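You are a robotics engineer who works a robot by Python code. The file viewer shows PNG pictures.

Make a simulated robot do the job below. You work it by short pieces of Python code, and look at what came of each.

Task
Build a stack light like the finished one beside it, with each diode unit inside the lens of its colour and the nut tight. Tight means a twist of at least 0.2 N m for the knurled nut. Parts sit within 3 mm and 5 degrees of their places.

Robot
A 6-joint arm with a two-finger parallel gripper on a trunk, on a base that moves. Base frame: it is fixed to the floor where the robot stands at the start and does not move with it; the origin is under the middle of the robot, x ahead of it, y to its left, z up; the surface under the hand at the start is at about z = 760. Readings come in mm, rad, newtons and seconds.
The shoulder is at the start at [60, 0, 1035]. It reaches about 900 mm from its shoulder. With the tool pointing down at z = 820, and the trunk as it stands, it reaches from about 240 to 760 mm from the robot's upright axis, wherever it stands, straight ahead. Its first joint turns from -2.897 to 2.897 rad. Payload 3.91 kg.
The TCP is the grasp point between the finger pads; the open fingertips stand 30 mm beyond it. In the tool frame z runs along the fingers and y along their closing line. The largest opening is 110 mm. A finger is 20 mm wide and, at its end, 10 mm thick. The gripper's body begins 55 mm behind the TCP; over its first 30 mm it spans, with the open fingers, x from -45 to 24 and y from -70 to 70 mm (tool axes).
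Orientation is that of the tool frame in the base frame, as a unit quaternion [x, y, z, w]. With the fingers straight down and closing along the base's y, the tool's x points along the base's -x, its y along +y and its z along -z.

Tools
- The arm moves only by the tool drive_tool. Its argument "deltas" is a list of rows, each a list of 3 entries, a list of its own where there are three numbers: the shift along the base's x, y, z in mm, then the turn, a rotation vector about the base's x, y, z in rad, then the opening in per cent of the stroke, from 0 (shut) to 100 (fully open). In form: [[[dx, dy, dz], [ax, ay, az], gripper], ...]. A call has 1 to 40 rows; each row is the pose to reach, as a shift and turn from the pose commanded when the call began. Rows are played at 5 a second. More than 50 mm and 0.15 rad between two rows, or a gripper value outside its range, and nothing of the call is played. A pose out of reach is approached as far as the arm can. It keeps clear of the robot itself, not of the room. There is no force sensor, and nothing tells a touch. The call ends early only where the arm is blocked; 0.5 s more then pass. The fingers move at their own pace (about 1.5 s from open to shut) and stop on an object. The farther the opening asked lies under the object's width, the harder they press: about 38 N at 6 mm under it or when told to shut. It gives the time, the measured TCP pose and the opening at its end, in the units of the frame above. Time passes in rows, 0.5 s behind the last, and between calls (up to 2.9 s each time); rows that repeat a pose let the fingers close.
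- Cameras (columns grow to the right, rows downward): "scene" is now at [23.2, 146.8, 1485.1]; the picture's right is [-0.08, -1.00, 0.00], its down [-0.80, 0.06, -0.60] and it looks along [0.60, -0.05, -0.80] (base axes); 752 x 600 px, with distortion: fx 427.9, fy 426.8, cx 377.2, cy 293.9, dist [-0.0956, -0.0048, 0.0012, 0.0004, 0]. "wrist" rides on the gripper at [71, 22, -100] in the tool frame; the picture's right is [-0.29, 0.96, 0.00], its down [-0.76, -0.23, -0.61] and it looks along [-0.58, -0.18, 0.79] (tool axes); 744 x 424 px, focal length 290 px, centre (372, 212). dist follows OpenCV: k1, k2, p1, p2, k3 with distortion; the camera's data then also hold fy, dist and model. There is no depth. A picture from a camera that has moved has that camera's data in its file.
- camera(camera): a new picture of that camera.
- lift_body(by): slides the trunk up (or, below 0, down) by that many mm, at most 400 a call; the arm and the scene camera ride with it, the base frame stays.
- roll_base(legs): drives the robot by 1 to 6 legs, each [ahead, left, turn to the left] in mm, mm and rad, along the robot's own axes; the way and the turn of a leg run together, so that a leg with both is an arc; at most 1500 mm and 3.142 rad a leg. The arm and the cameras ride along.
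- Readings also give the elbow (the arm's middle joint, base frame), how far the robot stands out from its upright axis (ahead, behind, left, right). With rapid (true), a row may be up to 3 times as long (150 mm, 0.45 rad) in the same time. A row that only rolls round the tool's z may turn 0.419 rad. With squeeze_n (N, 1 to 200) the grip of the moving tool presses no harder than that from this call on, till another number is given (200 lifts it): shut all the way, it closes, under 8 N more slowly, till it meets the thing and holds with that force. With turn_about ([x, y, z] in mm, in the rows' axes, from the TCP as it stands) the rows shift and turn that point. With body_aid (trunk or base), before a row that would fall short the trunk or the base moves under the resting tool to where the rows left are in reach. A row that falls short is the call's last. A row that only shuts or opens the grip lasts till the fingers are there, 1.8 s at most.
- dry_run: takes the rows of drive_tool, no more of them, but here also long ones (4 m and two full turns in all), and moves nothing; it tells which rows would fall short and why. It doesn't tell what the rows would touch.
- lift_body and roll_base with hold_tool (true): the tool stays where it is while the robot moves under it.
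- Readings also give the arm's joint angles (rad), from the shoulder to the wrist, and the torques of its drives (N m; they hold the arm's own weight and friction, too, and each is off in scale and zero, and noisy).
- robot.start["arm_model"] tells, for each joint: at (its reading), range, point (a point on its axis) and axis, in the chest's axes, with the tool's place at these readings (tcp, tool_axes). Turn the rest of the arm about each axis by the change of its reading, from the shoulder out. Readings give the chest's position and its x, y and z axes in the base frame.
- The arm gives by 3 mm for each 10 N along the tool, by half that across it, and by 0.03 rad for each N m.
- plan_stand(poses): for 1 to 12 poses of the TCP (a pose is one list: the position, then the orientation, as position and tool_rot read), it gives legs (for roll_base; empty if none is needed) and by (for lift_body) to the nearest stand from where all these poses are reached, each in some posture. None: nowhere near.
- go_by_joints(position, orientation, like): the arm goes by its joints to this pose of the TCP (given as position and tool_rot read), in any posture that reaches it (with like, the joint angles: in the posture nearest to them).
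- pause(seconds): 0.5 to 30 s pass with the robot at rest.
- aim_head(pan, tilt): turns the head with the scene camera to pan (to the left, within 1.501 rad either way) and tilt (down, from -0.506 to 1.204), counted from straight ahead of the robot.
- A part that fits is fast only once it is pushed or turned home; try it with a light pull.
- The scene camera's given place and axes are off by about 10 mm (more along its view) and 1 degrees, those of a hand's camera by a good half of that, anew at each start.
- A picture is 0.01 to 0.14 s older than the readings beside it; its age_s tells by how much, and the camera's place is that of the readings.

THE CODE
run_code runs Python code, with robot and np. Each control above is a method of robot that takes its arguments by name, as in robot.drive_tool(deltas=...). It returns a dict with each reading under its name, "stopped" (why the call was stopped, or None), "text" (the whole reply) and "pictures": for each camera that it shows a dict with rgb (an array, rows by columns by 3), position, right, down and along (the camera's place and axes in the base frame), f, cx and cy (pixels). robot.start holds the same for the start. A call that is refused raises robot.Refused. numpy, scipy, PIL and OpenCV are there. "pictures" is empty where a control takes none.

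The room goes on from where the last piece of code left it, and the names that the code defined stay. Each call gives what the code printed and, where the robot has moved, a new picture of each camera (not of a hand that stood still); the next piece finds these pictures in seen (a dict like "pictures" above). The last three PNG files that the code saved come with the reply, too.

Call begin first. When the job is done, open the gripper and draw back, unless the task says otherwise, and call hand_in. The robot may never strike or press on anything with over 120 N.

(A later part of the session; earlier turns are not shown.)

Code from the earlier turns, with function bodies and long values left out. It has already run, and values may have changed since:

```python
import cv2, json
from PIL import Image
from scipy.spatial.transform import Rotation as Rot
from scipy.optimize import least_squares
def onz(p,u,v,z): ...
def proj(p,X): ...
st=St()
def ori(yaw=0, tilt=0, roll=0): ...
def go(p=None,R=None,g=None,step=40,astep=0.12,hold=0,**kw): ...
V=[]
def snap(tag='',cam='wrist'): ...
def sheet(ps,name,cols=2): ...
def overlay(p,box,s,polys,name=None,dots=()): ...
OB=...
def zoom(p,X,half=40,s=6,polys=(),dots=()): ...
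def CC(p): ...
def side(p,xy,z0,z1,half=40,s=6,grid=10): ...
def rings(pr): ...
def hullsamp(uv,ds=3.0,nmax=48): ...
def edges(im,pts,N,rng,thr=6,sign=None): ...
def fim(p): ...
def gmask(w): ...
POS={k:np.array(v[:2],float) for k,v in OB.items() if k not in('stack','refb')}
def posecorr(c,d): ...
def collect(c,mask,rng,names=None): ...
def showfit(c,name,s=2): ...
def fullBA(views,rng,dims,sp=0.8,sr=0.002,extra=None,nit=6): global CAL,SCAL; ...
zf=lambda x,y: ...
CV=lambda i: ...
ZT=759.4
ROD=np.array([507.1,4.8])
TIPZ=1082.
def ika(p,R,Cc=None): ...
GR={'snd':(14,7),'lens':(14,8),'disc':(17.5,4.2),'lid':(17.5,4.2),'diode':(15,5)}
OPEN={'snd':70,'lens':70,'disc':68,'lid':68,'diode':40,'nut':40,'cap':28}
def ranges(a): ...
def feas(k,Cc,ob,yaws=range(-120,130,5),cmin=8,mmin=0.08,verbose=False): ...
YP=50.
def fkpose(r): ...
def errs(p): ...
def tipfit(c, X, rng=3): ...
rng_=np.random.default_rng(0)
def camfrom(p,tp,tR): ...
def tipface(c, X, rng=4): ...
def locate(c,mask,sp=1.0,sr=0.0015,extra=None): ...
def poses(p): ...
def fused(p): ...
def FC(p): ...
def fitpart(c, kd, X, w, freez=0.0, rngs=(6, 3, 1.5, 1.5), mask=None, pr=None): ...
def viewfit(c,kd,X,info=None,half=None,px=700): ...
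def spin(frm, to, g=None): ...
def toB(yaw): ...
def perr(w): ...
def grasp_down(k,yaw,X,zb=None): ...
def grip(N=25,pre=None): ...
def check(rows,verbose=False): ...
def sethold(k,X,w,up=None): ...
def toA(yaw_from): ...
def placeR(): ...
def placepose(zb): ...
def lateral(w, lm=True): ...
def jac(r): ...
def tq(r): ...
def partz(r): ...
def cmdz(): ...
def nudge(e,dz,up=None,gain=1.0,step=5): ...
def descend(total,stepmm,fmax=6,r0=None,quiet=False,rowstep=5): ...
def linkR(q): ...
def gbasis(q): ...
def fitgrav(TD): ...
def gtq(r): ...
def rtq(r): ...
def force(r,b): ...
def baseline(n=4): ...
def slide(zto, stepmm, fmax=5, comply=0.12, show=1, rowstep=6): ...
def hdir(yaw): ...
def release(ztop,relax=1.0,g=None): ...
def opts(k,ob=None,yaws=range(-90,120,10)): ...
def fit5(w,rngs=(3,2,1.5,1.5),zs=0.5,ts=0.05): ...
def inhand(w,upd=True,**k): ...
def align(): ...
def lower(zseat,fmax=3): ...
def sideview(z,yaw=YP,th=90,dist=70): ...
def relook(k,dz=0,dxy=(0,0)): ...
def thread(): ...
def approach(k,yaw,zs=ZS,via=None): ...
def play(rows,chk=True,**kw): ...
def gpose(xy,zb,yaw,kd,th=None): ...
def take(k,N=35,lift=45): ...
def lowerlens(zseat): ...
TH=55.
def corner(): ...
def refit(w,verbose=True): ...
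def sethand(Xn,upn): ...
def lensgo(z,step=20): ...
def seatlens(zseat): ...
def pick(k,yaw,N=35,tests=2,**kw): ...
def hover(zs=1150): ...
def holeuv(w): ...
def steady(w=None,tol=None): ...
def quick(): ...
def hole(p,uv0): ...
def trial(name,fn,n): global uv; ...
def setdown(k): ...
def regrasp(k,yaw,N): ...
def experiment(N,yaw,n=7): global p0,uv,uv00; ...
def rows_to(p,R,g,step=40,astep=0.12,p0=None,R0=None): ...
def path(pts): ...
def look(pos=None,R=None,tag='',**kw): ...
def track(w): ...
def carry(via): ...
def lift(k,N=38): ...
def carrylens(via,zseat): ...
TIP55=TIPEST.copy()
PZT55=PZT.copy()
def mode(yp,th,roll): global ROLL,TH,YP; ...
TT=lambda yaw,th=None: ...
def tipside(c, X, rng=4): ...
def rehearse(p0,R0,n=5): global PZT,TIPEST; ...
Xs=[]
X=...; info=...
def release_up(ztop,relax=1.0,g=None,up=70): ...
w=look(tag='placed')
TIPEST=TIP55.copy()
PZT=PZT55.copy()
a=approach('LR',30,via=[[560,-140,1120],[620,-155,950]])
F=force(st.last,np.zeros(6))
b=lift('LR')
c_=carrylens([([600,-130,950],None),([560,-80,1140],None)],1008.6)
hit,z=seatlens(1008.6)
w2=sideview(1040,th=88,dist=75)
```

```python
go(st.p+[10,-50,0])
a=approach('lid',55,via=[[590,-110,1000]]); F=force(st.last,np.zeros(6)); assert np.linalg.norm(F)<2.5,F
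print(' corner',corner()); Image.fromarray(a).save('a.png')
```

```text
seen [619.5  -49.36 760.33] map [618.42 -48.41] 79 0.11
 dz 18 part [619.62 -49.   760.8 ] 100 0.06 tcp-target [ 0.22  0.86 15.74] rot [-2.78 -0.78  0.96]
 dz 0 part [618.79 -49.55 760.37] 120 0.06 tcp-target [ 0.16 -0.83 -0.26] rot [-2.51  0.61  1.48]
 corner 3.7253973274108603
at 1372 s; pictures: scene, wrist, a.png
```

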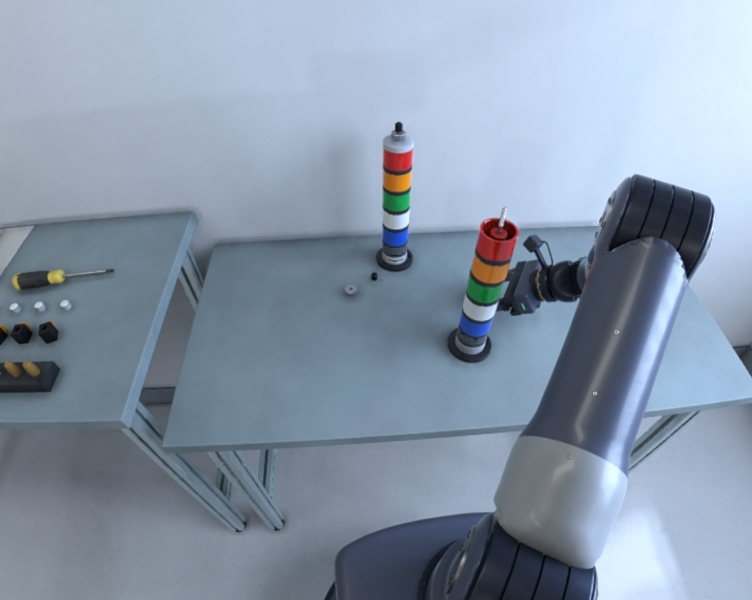

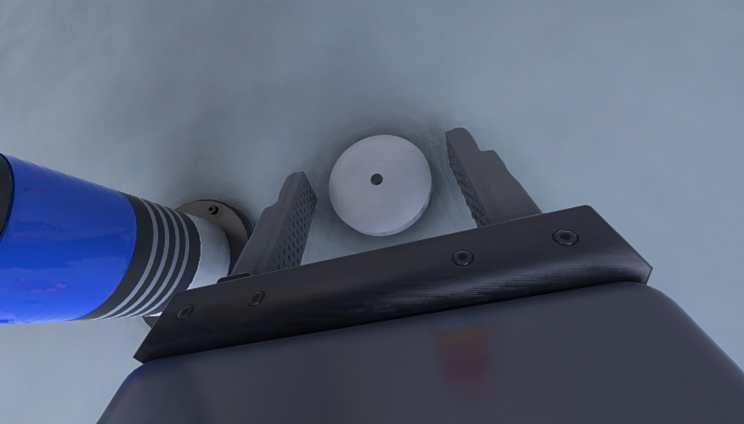

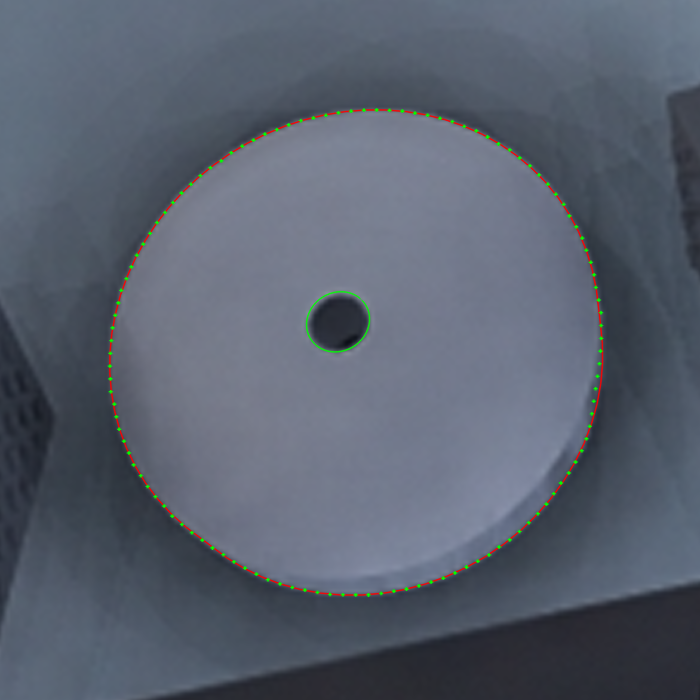

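```python
sethold('lid',st.X,V[st.lw]); wd=grip(38,60); st.held['w']=wd; OB.pop('lid'); POS.pop('lid'); st.chkheld=False
w=snap('held'); b=inhand(w,ts=0.01); H0=holeuv(w); print(wd,H0)
_steady,_track=steady,track
def steady(w=None,tol=None):
    w=w or look(); d=holeuv(w)-H0; print(' bore moved',d)
    if np.linalg.norm(d)>0.8: raise RuntimeError('shifted in the grip')
def track(w): steady(w); return fit5(w)[2]
try:
    go(st.p+[0,0,45],step=12); c_=carry([([600,-75,950],None),([570,-70,1135],None)])
finally: steady,track=_steady,_track
thread(); hit,z=lower(1040.2,fmax=5); assert hit and abs(z-1040.2)<1.8
release(1057,relax=2); go(st.p+[0,0,10]); w2=sideview(1040,th=105,dist=70)
sheet([b,c_,side(w2,ROD,990,1100,40,6.3),side(34,(764.6,106),990,1100,40,6.3)],'a.png')
```

```text
fit5 X [-14.     0.26  30.34] lean -0.1 deg shift [ 0.14  0.87 -0.25] n 144 mad 0.06
54.4 [377.54 178.45]
 bore moved [ 0.   -0.05]
 fit5 X [-14.     0.32  30.27] lean 0.6 deg shift [-0.04  0.06 -0.13] n 143 mad 0.07
 lateral [ 0.56 -1.01] by source [[-0.8, 0.3], [0.3, -0.8], [1.3, -2.1], [-0.0, -0.1]] z 1095.9 tilt [-3.5   2.34]
 bore moved [ 0.01 -0.05]
 lateral [0.71 0.61] by source [[0.6, 1.4], [-0.0, 1.1], [1.0, -0.1], [0.8, 1.0]] z 1090.7 tilt [-2.25  1.21]
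 bore moved [-0.   -0.03]
 lateral [-0.51  0.88] by source [[0.1, 1.8], [-1.4, 1.1], [-0.2, 0.3], [-0.4, 1.3]] z 1085.2 tilt [-2.66  0.37]
  cmd 1081.3 z 1081.8 xy [1.5  0.29] F [-1.36 -0.72  3.26]
  cmd 1077.3 z 1076.9 xy [ 1.12 -1.43] F [ 1.5  -3.28  1.56]
  cmd 1074.0 z 1074.4 xy [ 0.83 -1.1 ] F [-0.28 -1.08  0.48]
  cmd 1060.0 z 1060.9 xy [ 0.38 -1.42] F [ 0.98 -0.7   0.14]
  cmd 1045.2 z 1045.5 xy [ 1.11 -1.7 ] F [-1.06 -0.56  0.51]
  cmd 1042.2 z 1042.6 xy [ 1.96 -2.14] F [-1.17  0.47  0.85]
  cmd 1039.2 z 1040.6 xy [ 0.93 -1.66] F [-1.21 -0.15  4.36]
  cmd 1038.2 z 1040.4 xy [ 0.73 -1.55] F [-0.39  0.32  3.93]
  cmd 1037.2 z 1041.3 xy [ 0.34 -1.08] F [-0.57  0.74  7.  ]
 contact True z 1041.0 expected 1040.2
at 1401 s; pictures: scene, wrist, a.png
```

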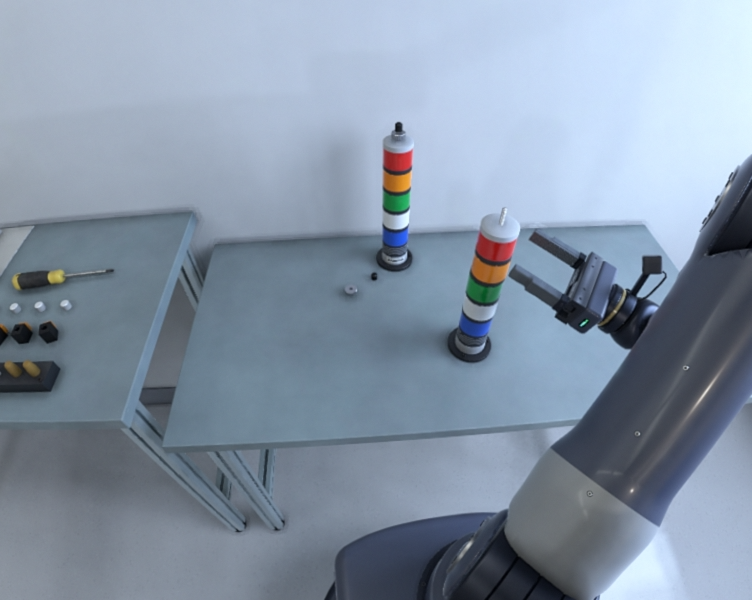

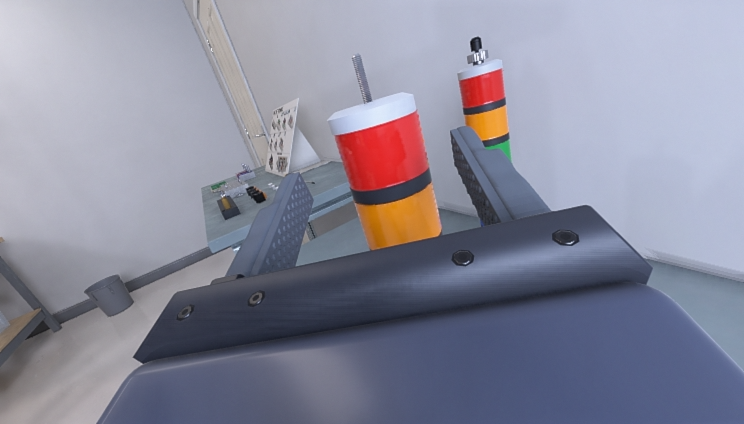

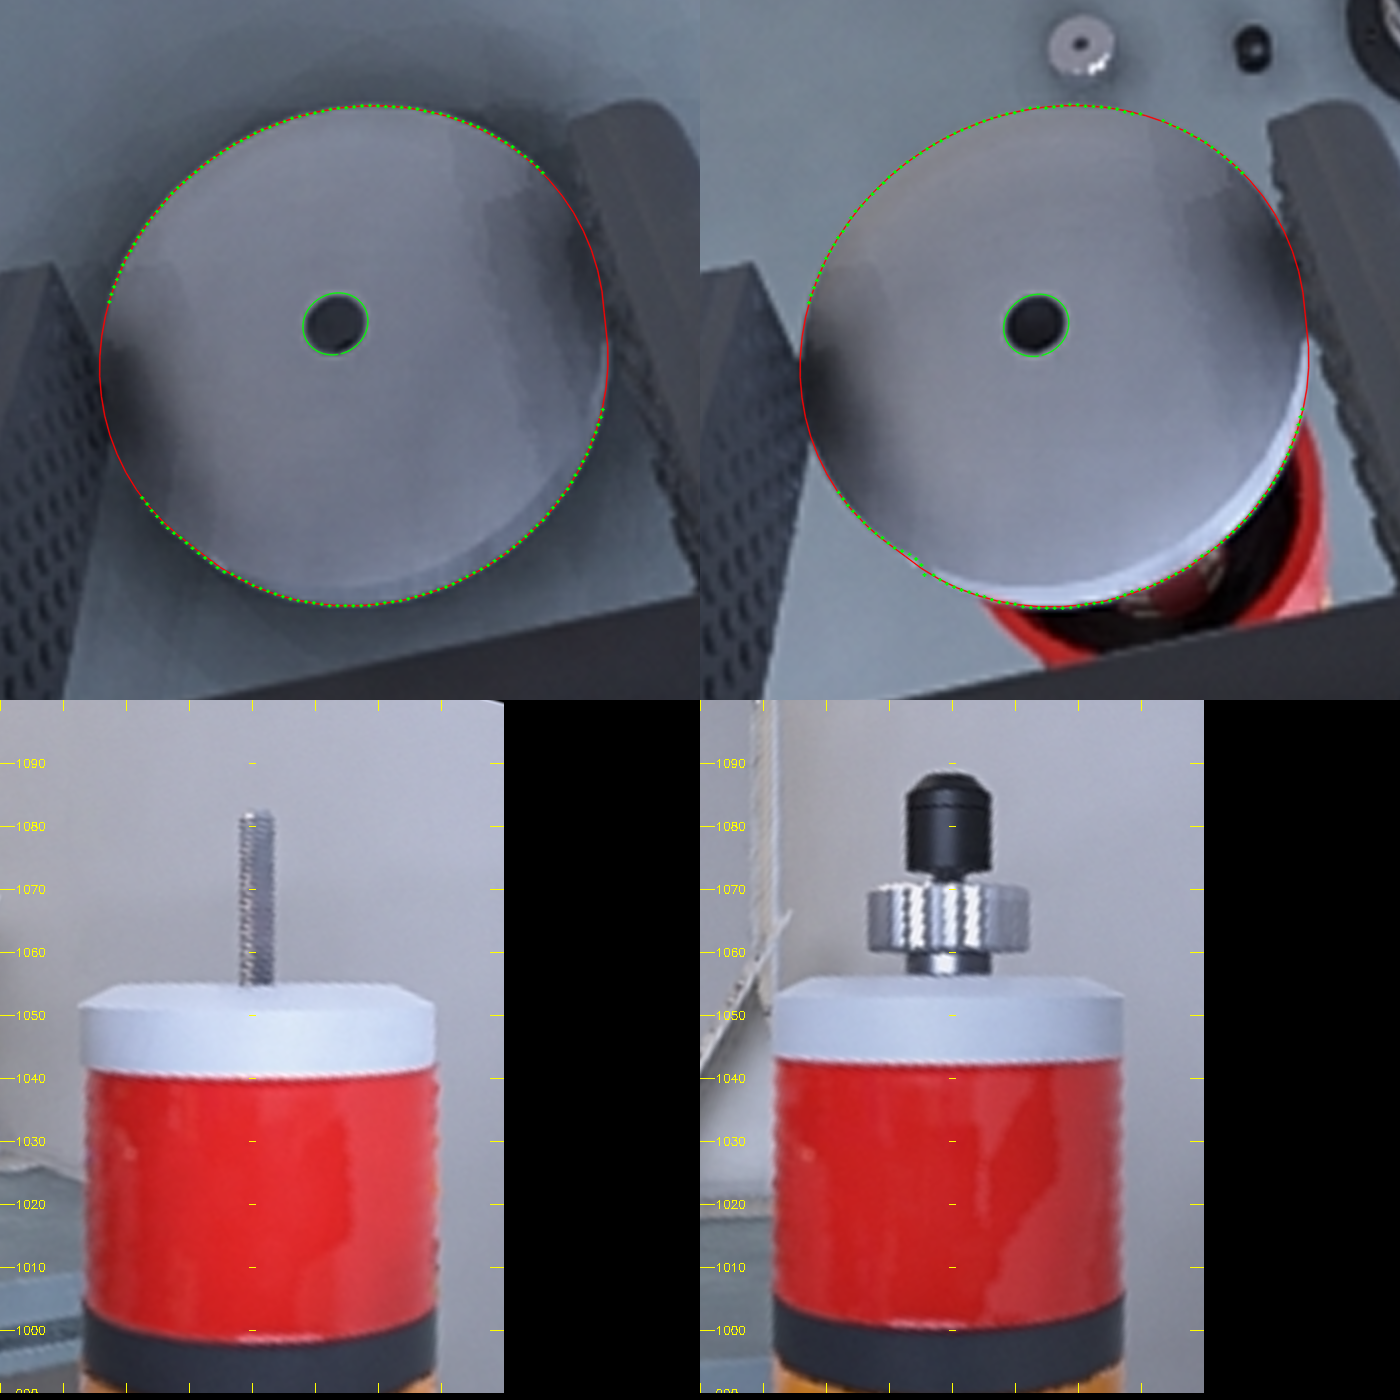

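```python
go(st.p-hdir(YP)*10+[0,0,60],TT(YP,70)); go([450,-60,1150],TT(50,55)); go([460,-40,1150],TT(50,0)); 
mode(145,0,0); GR['nut']=(0,2.5); GR['cap']=(0,2)
def roll(frm,to,dz=0,step=20,g=None,**kw):
    n=int(np.ceil(abs(to-frm)/step)); rows=[]
    R0=st.R; p0=st.p.copy()
    for i in range(1,n+1): rows.append((p0+[0,0,dz*i/n],R0*Rot.from_euler('z',-(to-frm)*i/n,degrees=True),st.g if g is None else g))
    return play(rows,**kw)
go([ROD[0],ROD[1],1150],ori(-130),g=45); go([ROD[0],ROD[1],TIPZ+38],step=10)
yaw=-130; AX=[]; n=len(V)
for y in (-170,-110,-50,10,70,145):
    roll(yaw,y); yaw=y; w=look(tag='axis'); c=FC(w); X,mad=tipside(c,np.r_[ROD,TIPZ],4); tp,tR=fused(w); Xt=tR.inv().apply(X-tp); AX.append(np.r_[y,Xt]); print(y,X,round(mad,2),'in tool',Xt,'q7',st.last['joint angles'][6],'tcp',np.array(st.last['position'])-st.p,'tilt',tR.apply([0,0,-1])[:2]*1000)
sheet([zoom(p,np.r_[ROD,TIPZ],40,5) for p in V[n:]],'a.png',3)
AX=np.array(AX)
def f(x): return np.concatenate([(np.r_[x[:2],0]+ori(a[0]).inv().apply(np.r_[x[2:],0]))[:2]-a[1:3] for a in AX])
s=least_squares(f,np.zeros(4)); print('axis in my tool frame',s.x[:2],'rod - axis (world)',s.x[2:],s.fun); print(st.p)
```

```text
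-170 [ 507.55    3.71 1082.  ] 0.28 in tool [ 0.18 -0.36 38.97] q7 2.714 tcp [ 2.5 -1.3  1.1] tilt [5.24 1.91]
-110 [ 507.57    3.72 1082.  ] 0.09 in tool [-0.28  0.37 39.03] q7 1.669 tcp [1.4 0.5 1.6] tilt [3.01 2.12]
-50 [ 507.62    3.7  1082.  ] 0.17 in tool [ 0.13 -0.53 38.04] q7 0.623 tcp [0.9 0.8 0.9] tilt [0.2  3.85]
10 [ 507.41    5.43 1082.  ] 0.3 in tool [ 1.62  0.66 39.28] q7 -0.421 tcp [ 0.8 -0.8  1.9] tilt [-2.74  2.45]
70 [ 507.22    4.33 1082.  ] 0.87 in tool [ 1.84  0.55 39.31] q7 -1.473 tcp [1.1 0.4 1.7] tilt [-0.55 -1.26]
145 [ 507.69    3.76 1082.  ] 0.34 in tool [ 1.68  0.42 39.87] q7 -2.782 tcp [-0.3 -0.8  1.6] tilt [ 4.4  -0.42]
axis in my tool frame [0.89 0.18] rod - axis (world) [-0.34 -0.48] [ 0.29  0.96  0.6  -0.35  0.61  0.15 -0.31 -0.88 -0.39 -0.22 -0.8   0.34]
[ 507.1    4.8 1120. ]
at 1420 s; pictures: scene, wrist, a.png
```

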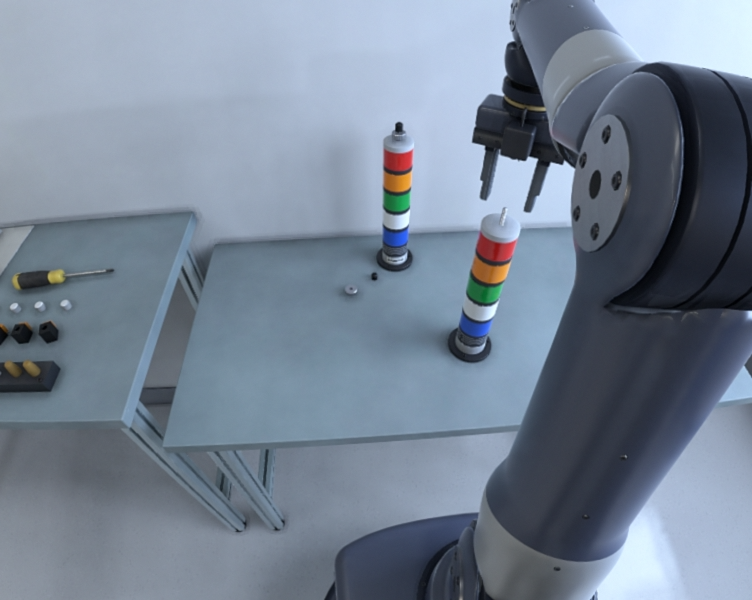

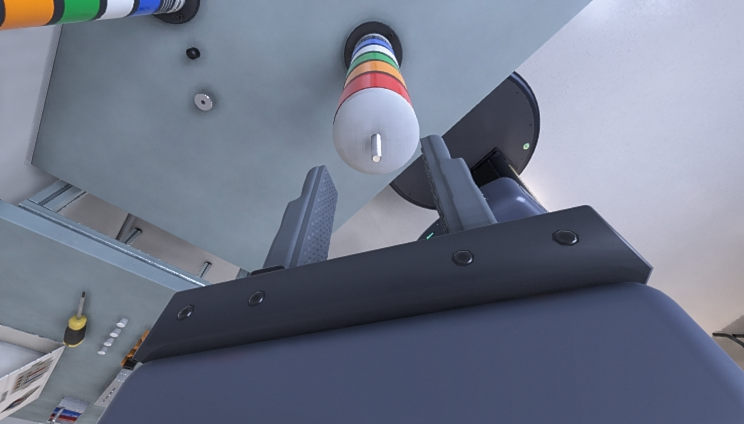

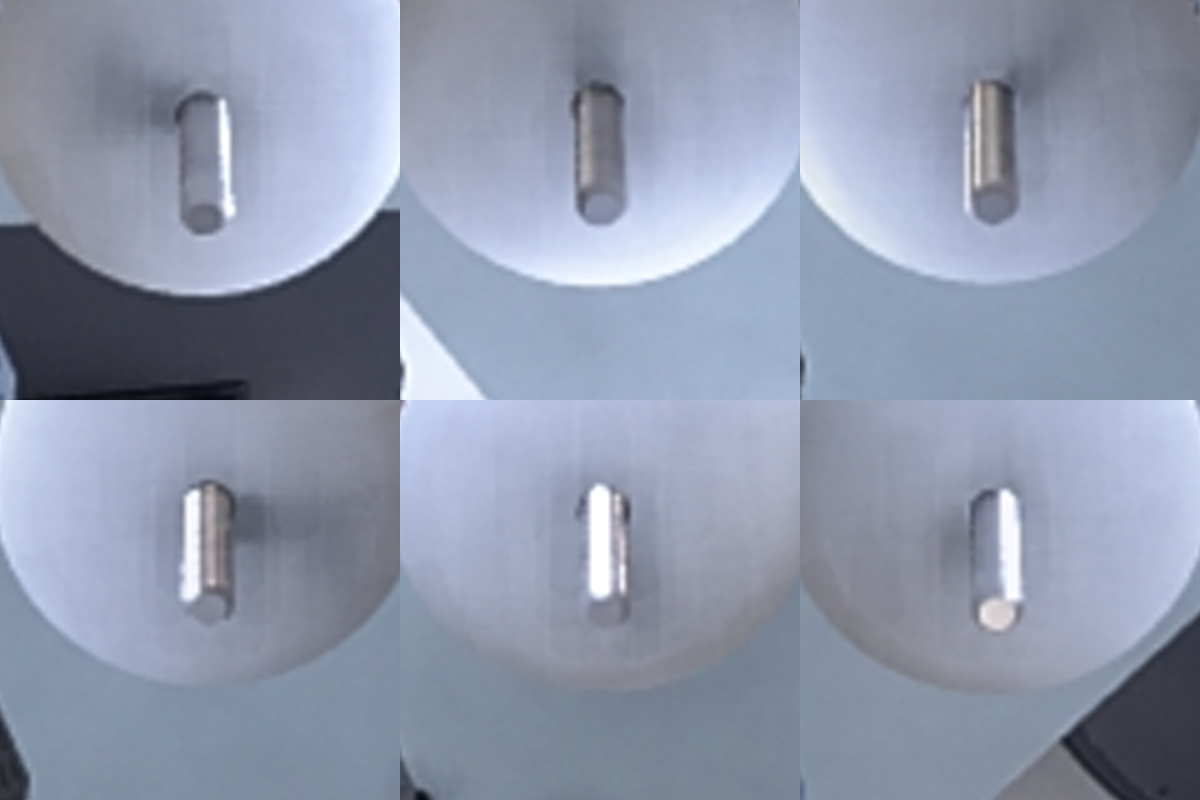

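```python
AXT=np.array([1.0,0.18,0])
ZL=1040.0
def lidfit(w,mask=None):
    c=FC(w); X,info=fitpart(c,'lid',np.r_[ROD+[.4,-.7],ZL],w['rd']['gripper_width'],0.0,rngs=(4,2,1.5),mask=mask); return X,c,info
def brighttip(c):
    uv=proj(c,np.r_[507.5,4.1,TIPZ])[0]; X,mad=tipside(c,np.r_[507.5,4.1,TIPZ],2.5); return X
rows=[];T=[]
for i in range(4):
    d=np.r_[rng_.uniform(-2,2,2),0]; go(np.r_[ROD,TIPZ+46]+d); w=look(np.r_[ROD,TIPZ+36]+d,step=10)
    X,c,info=lidfit(w); Xt=brighttip(c); uv=proj(c,Xt)[0]
    rows.append(np.r_[X[:2],Xt[:2],np.concatenate([onz(camfrom(w,*ps),*uv,TIPZ)[:2] for ps in poses(w)])]); print(rows[-1],info['n'],info['mad'])
    T.append(overlay(w,(uv[0]-18,uv[1]-25,int(uv[0]-18)+36,int(uv[1]-25)+36),9,[proj(c,rings([(2.3,0)])+Xt)]))
rows=np.array(rows); m=rows.mean(0); print(m,'tip-lid',(rows[:,2:4]-rows[:,:2]).mean(0),(rows[:,2:4]-rows[:,:2]).std(0))
TL=m[2:4]-m[:2]; TIPEST=np.vstack([m[2:4],m[4:].reshape(3,2)]); PZT=TIPEST[2:].mean(0)-ROD
sheet(T+[cv2.resize(viewfit(c,'lid',X,info),(324,324))],'b.png',3)
def gpose(xy,zb,yaw,kd,th=None):
    th=TH if th is None else th
    h,zc=GR[kd]; t=np.radians(th); d=hdir(yaw)[:2]
    return np.r_[np.array(xy)-h*d,zb+zc+30*np.cos(t)+10*np.sin(t)],TT(yaw,th)
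GR['nut']=(-1.0,2.5)   # tool x points against the heading, so this puts the nut on the turning axis
go(st.p+[0,0,25]); go([600,150,1140],ori(165),g=OPEN['nut'])
a=approach('nut',165,via=[[660,215,1000]]); print(force(st.last,np.zeros(6))); Image.fromarray(a).save('a.png')
```

```text
[507.09   3.86 507.73   3.49 506.     4.39 508.92   3.26 508.38   2.81] 110 0.22
[507.04   4.24 507.63   3.98 507.04   5.19 507.75   4.02 508.09   2.75] 109 0.26
[506.78   3.85 507.28   3.61 507.53   3.5  505.92   4.3  508.15   3.15] 107 0.36
[507.43   4.03 508.01   3.85 507.35   5.54 508.28   2.94 508.4    2.99] 111 0.34
[507.08   3.99 507.66   3.73 506.98   4.66 507.71   3.63 508.26   2.93] tip-lid [ 0.58 -0.26] [0.05 0.07]
 seen [672.88 215.53 759.56] map [672.16 216.33] 48 0.19
 dz 18 part [672.27 216.78 759.38] 64 0.21 tcp-target [-1.5   0.45 19.01] rot [ 0.09 -2.6   3.29]
 dz 0 part [672.53 215.46 760.61] 77 0.33 tcp-target [-1.96  0.86 -0.07] rot [-0.56 -1.62  3.07]
[-0.01  0.03 -0.19]
at 1439 s; pictures: scene, wrist, b.png, a.png
```

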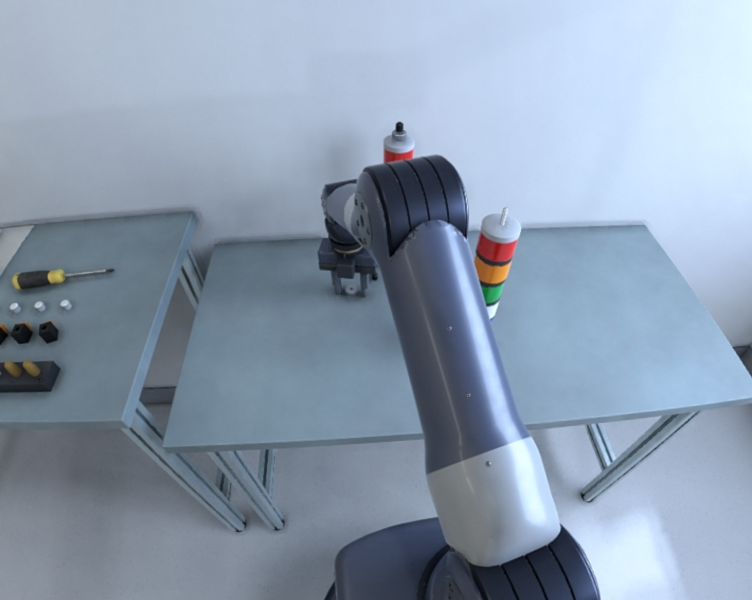

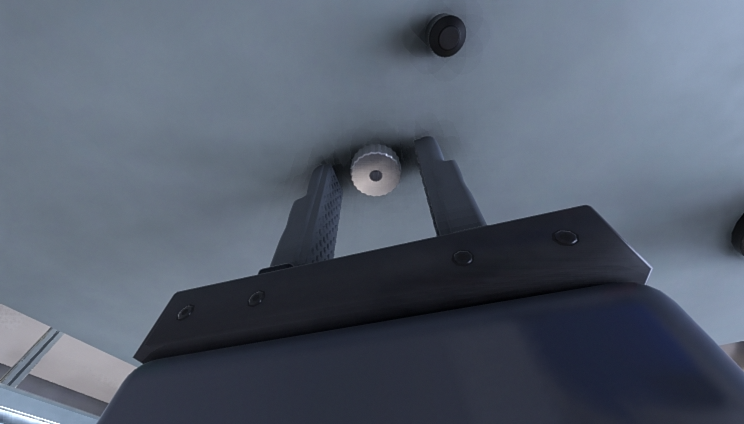

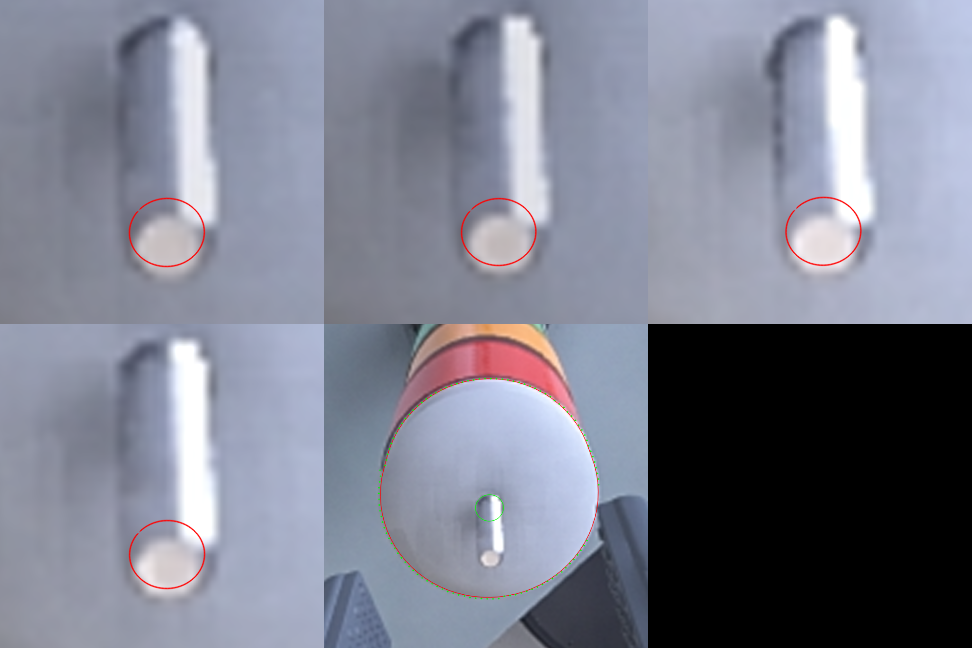

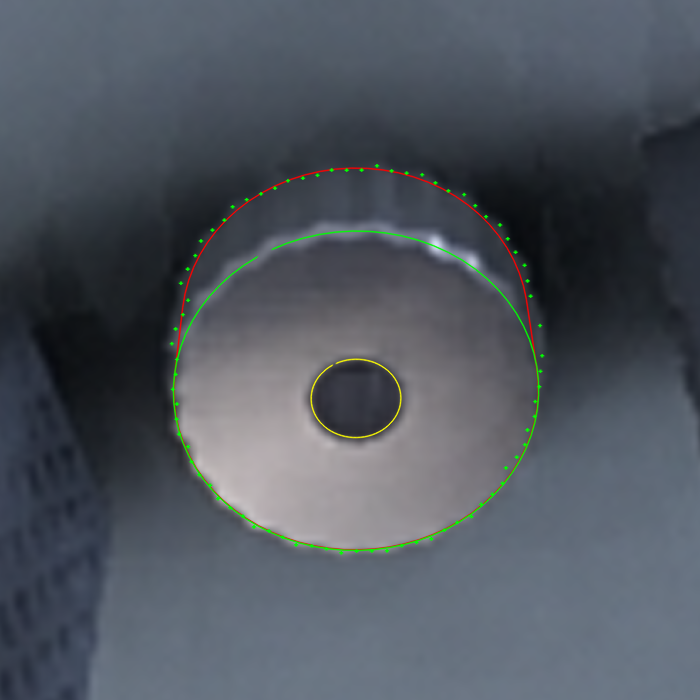

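```python
import inspect
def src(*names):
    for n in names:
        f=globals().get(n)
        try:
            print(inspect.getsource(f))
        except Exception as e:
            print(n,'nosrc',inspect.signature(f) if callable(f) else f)
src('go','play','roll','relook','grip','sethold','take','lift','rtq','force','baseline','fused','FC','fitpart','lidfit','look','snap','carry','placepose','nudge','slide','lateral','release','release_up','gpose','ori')
print(st.p,st.R,st.g,st.X,st.skip,st.held,TIPEST,PZT,AXT,TL)
print(GR,OPEN)
print(OB)
```

```text
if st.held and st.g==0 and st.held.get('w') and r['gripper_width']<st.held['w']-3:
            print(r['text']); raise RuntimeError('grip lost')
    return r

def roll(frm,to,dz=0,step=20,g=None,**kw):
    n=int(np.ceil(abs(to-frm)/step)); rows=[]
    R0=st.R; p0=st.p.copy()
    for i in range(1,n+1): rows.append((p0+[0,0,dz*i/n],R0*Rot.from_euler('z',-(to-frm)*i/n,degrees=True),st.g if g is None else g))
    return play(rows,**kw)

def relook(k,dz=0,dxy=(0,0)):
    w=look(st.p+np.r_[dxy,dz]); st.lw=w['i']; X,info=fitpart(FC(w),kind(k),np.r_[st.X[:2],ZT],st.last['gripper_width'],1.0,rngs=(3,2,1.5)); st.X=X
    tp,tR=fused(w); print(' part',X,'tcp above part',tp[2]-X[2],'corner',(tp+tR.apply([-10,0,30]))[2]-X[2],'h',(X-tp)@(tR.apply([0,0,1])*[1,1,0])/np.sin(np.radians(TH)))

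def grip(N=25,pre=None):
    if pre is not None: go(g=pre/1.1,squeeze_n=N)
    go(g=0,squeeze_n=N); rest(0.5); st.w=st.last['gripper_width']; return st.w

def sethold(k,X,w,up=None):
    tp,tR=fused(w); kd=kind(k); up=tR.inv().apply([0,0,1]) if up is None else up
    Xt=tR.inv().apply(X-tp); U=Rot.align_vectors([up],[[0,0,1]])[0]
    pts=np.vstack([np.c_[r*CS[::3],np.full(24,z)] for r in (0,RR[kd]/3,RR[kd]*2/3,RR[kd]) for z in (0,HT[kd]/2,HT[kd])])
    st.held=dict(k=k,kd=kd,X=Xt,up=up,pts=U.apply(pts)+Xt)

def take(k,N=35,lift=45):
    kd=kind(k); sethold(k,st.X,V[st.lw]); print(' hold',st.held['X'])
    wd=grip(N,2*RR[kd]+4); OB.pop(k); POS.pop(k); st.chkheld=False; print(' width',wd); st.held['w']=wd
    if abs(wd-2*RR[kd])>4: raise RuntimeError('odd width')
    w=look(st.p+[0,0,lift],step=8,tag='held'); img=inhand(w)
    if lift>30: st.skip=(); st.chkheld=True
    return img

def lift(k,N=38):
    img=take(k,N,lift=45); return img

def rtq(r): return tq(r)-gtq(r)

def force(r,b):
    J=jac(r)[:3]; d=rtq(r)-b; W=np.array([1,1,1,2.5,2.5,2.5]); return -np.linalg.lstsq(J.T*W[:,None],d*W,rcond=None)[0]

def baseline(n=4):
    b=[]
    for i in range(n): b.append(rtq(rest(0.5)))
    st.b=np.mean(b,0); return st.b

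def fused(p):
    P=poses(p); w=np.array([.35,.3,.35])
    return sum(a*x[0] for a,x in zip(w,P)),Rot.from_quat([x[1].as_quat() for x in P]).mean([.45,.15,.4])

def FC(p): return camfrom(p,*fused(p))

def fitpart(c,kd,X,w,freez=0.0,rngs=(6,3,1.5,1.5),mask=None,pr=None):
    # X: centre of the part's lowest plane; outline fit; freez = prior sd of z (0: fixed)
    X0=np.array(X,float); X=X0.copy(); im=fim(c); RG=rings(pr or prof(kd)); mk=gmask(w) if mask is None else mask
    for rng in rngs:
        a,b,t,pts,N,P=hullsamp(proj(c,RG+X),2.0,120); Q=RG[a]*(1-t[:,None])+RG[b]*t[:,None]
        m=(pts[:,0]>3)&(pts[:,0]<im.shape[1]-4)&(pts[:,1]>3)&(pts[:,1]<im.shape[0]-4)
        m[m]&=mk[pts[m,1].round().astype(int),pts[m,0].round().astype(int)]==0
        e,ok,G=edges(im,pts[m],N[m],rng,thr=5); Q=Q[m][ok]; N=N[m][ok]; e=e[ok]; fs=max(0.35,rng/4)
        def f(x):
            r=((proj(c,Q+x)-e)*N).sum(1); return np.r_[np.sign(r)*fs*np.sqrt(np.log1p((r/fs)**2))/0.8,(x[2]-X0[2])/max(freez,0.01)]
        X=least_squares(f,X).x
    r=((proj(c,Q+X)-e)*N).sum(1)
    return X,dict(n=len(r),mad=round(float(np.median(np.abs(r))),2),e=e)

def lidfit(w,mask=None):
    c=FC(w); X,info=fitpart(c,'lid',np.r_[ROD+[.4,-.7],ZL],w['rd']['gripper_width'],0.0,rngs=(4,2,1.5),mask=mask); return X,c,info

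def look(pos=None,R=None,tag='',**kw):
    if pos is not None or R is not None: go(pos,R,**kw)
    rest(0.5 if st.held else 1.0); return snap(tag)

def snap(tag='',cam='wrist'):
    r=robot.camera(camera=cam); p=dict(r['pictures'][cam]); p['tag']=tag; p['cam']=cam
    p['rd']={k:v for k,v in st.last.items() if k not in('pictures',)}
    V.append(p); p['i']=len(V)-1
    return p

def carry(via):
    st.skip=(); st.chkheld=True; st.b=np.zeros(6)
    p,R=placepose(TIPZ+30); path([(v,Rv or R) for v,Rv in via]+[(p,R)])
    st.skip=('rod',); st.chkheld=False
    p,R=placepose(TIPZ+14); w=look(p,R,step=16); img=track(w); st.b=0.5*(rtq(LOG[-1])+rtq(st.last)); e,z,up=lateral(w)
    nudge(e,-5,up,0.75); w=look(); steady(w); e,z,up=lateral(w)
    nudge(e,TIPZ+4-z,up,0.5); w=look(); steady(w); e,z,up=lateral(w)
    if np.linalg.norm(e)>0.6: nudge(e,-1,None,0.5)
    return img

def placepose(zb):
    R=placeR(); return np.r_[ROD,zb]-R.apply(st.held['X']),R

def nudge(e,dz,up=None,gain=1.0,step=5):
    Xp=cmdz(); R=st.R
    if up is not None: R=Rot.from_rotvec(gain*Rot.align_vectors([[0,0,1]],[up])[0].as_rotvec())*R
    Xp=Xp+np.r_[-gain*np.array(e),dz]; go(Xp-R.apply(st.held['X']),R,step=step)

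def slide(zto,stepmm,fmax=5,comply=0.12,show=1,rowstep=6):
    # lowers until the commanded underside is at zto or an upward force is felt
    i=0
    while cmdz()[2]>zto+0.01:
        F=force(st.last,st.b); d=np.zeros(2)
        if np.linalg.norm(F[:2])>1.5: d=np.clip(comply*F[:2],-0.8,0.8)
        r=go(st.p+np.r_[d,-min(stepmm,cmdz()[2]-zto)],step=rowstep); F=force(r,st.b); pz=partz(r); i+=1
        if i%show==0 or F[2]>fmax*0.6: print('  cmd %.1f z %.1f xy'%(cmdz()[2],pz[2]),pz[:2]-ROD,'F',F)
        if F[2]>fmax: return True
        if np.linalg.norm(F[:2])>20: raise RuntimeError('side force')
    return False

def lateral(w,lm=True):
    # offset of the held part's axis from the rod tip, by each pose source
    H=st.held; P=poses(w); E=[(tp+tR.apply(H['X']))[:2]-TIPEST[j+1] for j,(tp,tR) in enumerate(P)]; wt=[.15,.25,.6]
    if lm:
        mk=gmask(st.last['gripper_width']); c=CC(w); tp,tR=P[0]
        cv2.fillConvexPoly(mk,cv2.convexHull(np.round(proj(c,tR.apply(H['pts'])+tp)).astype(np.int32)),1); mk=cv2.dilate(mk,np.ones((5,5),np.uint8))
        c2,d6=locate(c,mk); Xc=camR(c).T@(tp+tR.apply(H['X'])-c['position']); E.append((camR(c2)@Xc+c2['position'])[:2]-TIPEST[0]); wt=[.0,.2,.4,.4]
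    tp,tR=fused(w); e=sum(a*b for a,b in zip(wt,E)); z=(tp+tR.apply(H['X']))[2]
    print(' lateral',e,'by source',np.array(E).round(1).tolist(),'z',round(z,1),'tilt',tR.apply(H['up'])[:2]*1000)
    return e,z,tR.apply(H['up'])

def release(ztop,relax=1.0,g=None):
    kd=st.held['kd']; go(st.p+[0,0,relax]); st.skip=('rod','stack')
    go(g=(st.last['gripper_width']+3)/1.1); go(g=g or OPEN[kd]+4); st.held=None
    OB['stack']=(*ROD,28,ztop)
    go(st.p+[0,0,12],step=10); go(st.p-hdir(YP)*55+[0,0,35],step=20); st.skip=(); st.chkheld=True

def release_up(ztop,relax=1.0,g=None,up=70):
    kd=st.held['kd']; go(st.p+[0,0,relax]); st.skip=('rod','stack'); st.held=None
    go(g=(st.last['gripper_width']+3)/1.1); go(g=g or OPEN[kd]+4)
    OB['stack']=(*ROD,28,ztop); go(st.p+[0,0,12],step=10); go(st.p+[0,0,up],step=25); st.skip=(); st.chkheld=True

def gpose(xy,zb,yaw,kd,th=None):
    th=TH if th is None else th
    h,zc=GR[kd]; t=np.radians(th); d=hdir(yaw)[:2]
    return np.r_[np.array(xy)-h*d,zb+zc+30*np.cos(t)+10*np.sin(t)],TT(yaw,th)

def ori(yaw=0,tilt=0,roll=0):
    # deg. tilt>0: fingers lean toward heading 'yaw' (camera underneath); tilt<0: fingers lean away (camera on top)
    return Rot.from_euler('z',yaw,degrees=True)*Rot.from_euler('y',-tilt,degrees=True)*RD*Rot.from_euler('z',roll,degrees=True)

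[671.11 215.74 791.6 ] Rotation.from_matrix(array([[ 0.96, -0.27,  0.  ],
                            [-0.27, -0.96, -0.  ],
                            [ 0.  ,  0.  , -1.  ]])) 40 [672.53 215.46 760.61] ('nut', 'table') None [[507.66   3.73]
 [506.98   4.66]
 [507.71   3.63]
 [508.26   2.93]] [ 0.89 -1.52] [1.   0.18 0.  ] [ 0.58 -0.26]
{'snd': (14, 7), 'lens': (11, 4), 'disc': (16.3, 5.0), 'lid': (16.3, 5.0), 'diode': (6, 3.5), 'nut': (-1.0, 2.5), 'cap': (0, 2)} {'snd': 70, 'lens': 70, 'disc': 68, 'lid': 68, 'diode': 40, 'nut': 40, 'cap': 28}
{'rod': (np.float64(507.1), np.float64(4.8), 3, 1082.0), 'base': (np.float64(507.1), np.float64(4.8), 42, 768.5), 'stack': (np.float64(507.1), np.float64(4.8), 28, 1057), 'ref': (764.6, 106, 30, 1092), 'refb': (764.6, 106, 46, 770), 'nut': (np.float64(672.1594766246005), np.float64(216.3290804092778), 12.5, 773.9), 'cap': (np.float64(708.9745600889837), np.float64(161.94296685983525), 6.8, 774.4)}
at 1439 s; pictures: none, as the robot has not moved
```

```python
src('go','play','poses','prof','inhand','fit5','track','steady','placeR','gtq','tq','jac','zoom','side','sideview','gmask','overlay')
w=look(); from PIL import Image
Image.fromarray(w['rgb']).resize((1488,848),Image.LANCZOS).save('a.png')
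print({k:v for k,v in st.last.items() if k not in('pictures','text')})
```

```text
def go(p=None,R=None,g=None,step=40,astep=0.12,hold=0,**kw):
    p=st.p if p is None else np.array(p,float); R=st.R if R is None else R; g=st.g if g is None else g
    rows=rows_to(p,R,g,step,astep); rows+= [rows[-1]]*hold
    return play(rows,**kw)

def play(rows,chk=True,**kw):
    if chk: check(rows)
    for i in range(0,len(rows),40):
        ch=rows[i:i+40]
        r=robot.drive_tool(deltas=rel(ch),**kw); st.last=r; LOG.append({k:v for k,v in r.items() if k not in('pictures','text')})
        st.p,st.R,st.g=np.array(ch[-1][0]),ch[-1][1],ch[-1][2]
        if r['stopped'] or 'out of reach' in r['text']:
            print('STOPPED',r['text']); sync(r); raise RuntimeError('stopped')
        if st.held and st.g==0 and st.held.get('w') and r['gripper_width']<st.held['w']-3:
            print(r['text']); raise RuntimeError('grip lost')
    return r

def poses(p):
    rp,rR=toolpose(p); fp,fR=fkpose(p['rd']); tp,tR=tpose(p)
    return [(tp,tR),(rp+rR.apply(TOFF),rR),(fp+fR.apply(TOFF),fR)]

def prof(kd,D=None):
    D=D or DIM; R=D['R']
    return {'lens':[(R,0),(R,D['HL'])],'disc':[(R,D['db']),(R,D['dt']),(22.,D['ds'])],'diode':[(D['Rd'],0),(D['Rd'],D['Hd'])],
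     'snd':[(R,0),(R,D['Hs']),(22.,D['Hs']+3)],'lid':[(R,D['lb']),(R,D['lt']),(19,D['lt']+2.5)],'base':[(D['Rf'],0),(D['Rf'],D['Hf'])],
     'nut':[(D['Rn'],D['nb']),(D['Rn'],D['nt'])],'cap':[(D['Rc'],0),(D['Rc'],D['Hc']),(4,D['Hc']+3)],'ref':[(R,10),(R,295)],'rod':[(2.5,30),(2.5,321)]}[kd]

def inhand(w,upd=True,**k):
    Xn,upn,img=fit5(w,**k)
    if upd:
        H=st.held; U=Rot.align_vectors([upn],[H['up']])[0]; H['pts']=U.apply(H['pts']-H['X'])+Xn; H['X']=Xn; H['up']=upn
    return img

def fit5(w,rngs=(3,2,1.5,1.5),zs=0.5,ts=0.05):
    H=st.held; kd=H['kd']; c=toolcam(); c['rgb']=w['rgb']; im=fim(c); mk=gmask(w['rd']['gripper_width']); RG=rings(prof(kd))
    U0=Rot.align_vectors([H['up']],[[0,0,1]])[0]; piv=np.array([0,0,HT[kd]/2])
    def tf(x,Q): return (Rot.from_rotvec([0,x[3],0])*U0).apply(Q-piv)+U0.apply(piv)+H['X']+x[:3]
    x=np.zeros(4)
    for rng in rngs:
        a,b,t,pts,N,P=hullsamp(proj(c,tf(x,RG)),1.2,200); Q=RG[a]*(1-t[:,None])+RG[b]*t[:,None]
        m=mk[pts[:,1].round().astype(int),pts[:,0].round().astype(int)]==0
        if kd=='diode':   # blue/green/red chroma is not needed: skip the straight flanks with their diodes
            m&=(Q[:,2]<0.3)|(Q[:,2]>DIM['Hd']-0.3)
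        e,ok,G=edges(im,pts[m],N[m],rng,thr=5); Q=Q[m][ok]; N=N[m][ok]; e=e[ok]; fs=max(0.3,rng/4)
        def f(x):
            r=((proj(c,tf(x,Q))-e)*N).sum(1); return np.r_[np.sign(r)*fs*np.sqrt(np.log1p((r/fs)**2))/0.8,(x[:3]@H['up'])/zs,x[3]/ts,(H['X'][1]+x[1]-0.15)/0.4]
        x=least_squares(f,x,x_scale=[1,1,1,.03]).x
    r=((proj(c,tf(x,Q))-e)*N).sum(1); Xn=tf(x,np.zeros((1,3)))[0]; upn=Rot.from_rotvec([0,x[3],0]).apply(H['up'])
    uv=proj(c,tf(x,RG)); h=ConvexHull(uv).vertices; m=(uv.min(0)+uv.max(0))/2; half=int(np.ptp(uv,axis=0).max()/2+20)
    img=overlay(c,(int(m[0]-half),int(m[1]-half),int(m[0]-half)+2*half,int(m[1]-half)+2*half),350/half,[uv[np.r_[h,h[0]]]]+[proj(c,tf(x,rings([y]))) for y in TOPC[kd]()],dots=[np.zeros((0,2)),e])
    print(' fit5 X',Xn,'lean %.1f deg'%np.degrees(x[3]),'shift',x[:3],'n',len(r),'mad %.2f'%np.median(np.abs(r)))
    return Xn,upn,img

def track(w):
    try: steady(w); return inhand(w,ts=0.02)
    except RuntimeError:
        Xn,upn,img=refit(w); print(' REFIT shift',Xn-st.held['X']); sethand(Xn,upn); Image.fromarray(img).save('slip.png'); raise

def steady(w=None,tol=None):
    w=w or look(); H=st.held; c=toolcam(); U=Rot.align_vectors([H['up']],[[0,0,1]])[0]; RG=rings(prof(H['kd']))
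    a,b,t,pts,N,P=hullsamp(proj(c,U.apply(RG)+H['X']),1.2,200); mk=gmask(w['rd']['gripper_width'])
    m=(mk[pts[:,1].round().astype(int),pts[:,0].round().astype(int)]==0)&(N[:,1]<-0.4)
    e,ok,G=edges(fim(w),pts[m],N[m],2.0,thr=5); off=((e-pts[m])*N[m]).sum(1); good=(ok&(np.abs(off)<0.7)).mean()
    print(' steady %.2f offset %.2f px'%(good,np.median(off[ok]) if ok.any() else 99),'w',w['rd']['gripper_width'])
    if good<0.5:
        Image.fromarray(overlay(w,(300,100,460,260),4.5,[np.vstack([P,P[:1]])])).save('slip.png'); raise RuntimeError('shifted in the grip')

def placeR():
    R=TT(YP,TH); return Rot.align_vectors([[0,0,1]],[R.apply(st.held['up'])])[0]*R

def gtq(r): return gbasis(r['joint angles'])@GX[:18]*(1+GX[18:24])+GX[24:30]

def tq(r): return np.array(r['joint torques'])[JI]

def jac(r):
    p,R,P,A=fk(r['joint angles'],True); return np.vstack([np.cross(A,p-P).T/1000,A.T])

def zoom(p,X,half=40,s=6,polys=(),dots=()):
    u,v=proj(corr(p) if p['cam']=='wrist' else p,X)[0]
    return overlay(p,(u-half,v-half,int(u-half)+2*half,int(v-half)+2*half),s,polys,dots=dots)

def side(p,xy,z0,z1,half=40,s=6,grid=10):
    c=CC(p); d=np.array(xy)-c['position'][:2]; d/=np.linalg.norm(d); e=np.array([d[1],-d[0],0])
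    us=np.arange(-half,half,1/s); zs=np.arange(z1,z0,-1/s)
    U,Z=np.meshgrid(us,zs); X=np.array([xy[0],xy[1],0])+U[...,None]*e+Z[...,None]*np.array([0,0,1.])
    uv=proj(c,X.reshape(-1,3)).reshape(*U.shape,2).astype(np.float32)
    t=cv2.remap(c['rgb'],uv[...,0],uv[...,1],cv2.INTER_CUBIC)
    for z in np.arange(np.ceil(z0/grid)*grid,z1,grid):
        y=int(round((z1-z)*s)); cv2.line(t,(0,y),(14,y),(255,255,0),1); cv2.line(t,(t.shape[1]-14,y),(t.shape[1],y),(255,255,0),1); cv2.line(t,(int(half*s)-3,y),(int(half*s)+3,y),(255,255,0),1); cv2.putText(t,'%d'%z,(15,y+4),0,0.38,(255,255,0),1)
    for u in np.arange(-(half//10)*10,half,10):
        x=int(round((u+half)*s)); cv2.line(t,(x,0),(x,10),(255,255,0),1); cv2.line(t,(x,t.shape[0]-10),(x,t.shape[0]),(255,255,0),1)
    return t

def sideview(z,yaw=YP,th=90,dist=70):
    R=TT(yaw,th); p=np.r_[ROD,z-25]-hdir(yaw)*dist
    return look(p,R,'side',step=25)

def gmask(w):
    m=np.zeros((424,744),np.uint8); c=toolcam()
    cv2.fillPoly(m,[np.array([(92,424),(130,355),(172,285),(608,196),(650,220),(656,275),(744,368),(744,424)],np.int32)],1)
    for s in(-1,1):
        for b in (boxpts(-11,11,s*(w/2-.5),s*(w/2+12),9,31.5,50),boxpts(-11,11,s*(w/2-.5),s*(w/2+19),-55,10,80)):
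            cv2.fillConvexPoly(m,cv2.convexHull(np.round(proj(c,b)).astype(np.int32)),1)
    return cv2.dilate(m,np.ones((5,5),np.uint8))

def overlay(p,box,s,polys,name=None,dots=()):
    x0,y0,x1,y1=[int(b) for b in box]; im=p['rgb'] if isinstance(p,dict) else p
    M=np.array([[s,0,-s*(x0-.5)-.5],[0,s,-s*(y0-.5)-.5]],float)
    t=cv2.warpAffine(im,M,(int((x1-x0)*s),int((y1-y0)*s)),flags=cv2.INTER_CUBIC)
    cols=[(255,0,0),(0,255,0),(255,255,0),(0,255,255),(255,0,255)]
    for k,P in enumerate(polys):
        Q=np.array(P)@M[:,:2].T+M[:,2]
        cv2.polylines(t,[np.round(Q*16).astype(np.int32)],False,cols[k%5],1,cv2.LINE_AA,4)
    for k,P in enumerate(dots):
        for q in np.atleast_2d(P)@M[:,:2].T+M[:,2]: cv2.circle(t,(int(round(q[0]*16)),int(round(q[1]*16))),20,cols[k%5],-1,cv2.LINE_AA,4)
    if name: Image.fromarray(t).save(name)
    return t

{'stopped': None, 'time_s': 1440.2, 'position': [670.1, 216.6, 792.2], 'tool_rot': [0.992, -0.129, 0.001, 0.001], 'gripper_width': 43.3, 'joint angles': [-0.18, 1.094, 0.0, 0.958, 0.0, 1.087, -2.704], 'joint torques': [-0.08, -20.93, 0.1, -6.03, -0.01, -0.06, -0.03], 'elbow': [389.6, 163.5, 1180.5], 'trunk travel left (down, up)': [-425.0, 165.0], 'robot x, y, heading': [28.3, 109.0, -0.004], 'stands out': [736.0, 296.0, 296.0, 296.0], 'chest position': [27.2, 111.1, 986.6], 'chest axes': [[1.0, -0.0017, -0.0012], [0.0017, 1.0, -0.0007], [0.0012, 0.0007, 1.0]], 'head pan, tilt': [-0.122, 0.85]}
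at 1440 s; pictures: scene, wrist, a.png
```

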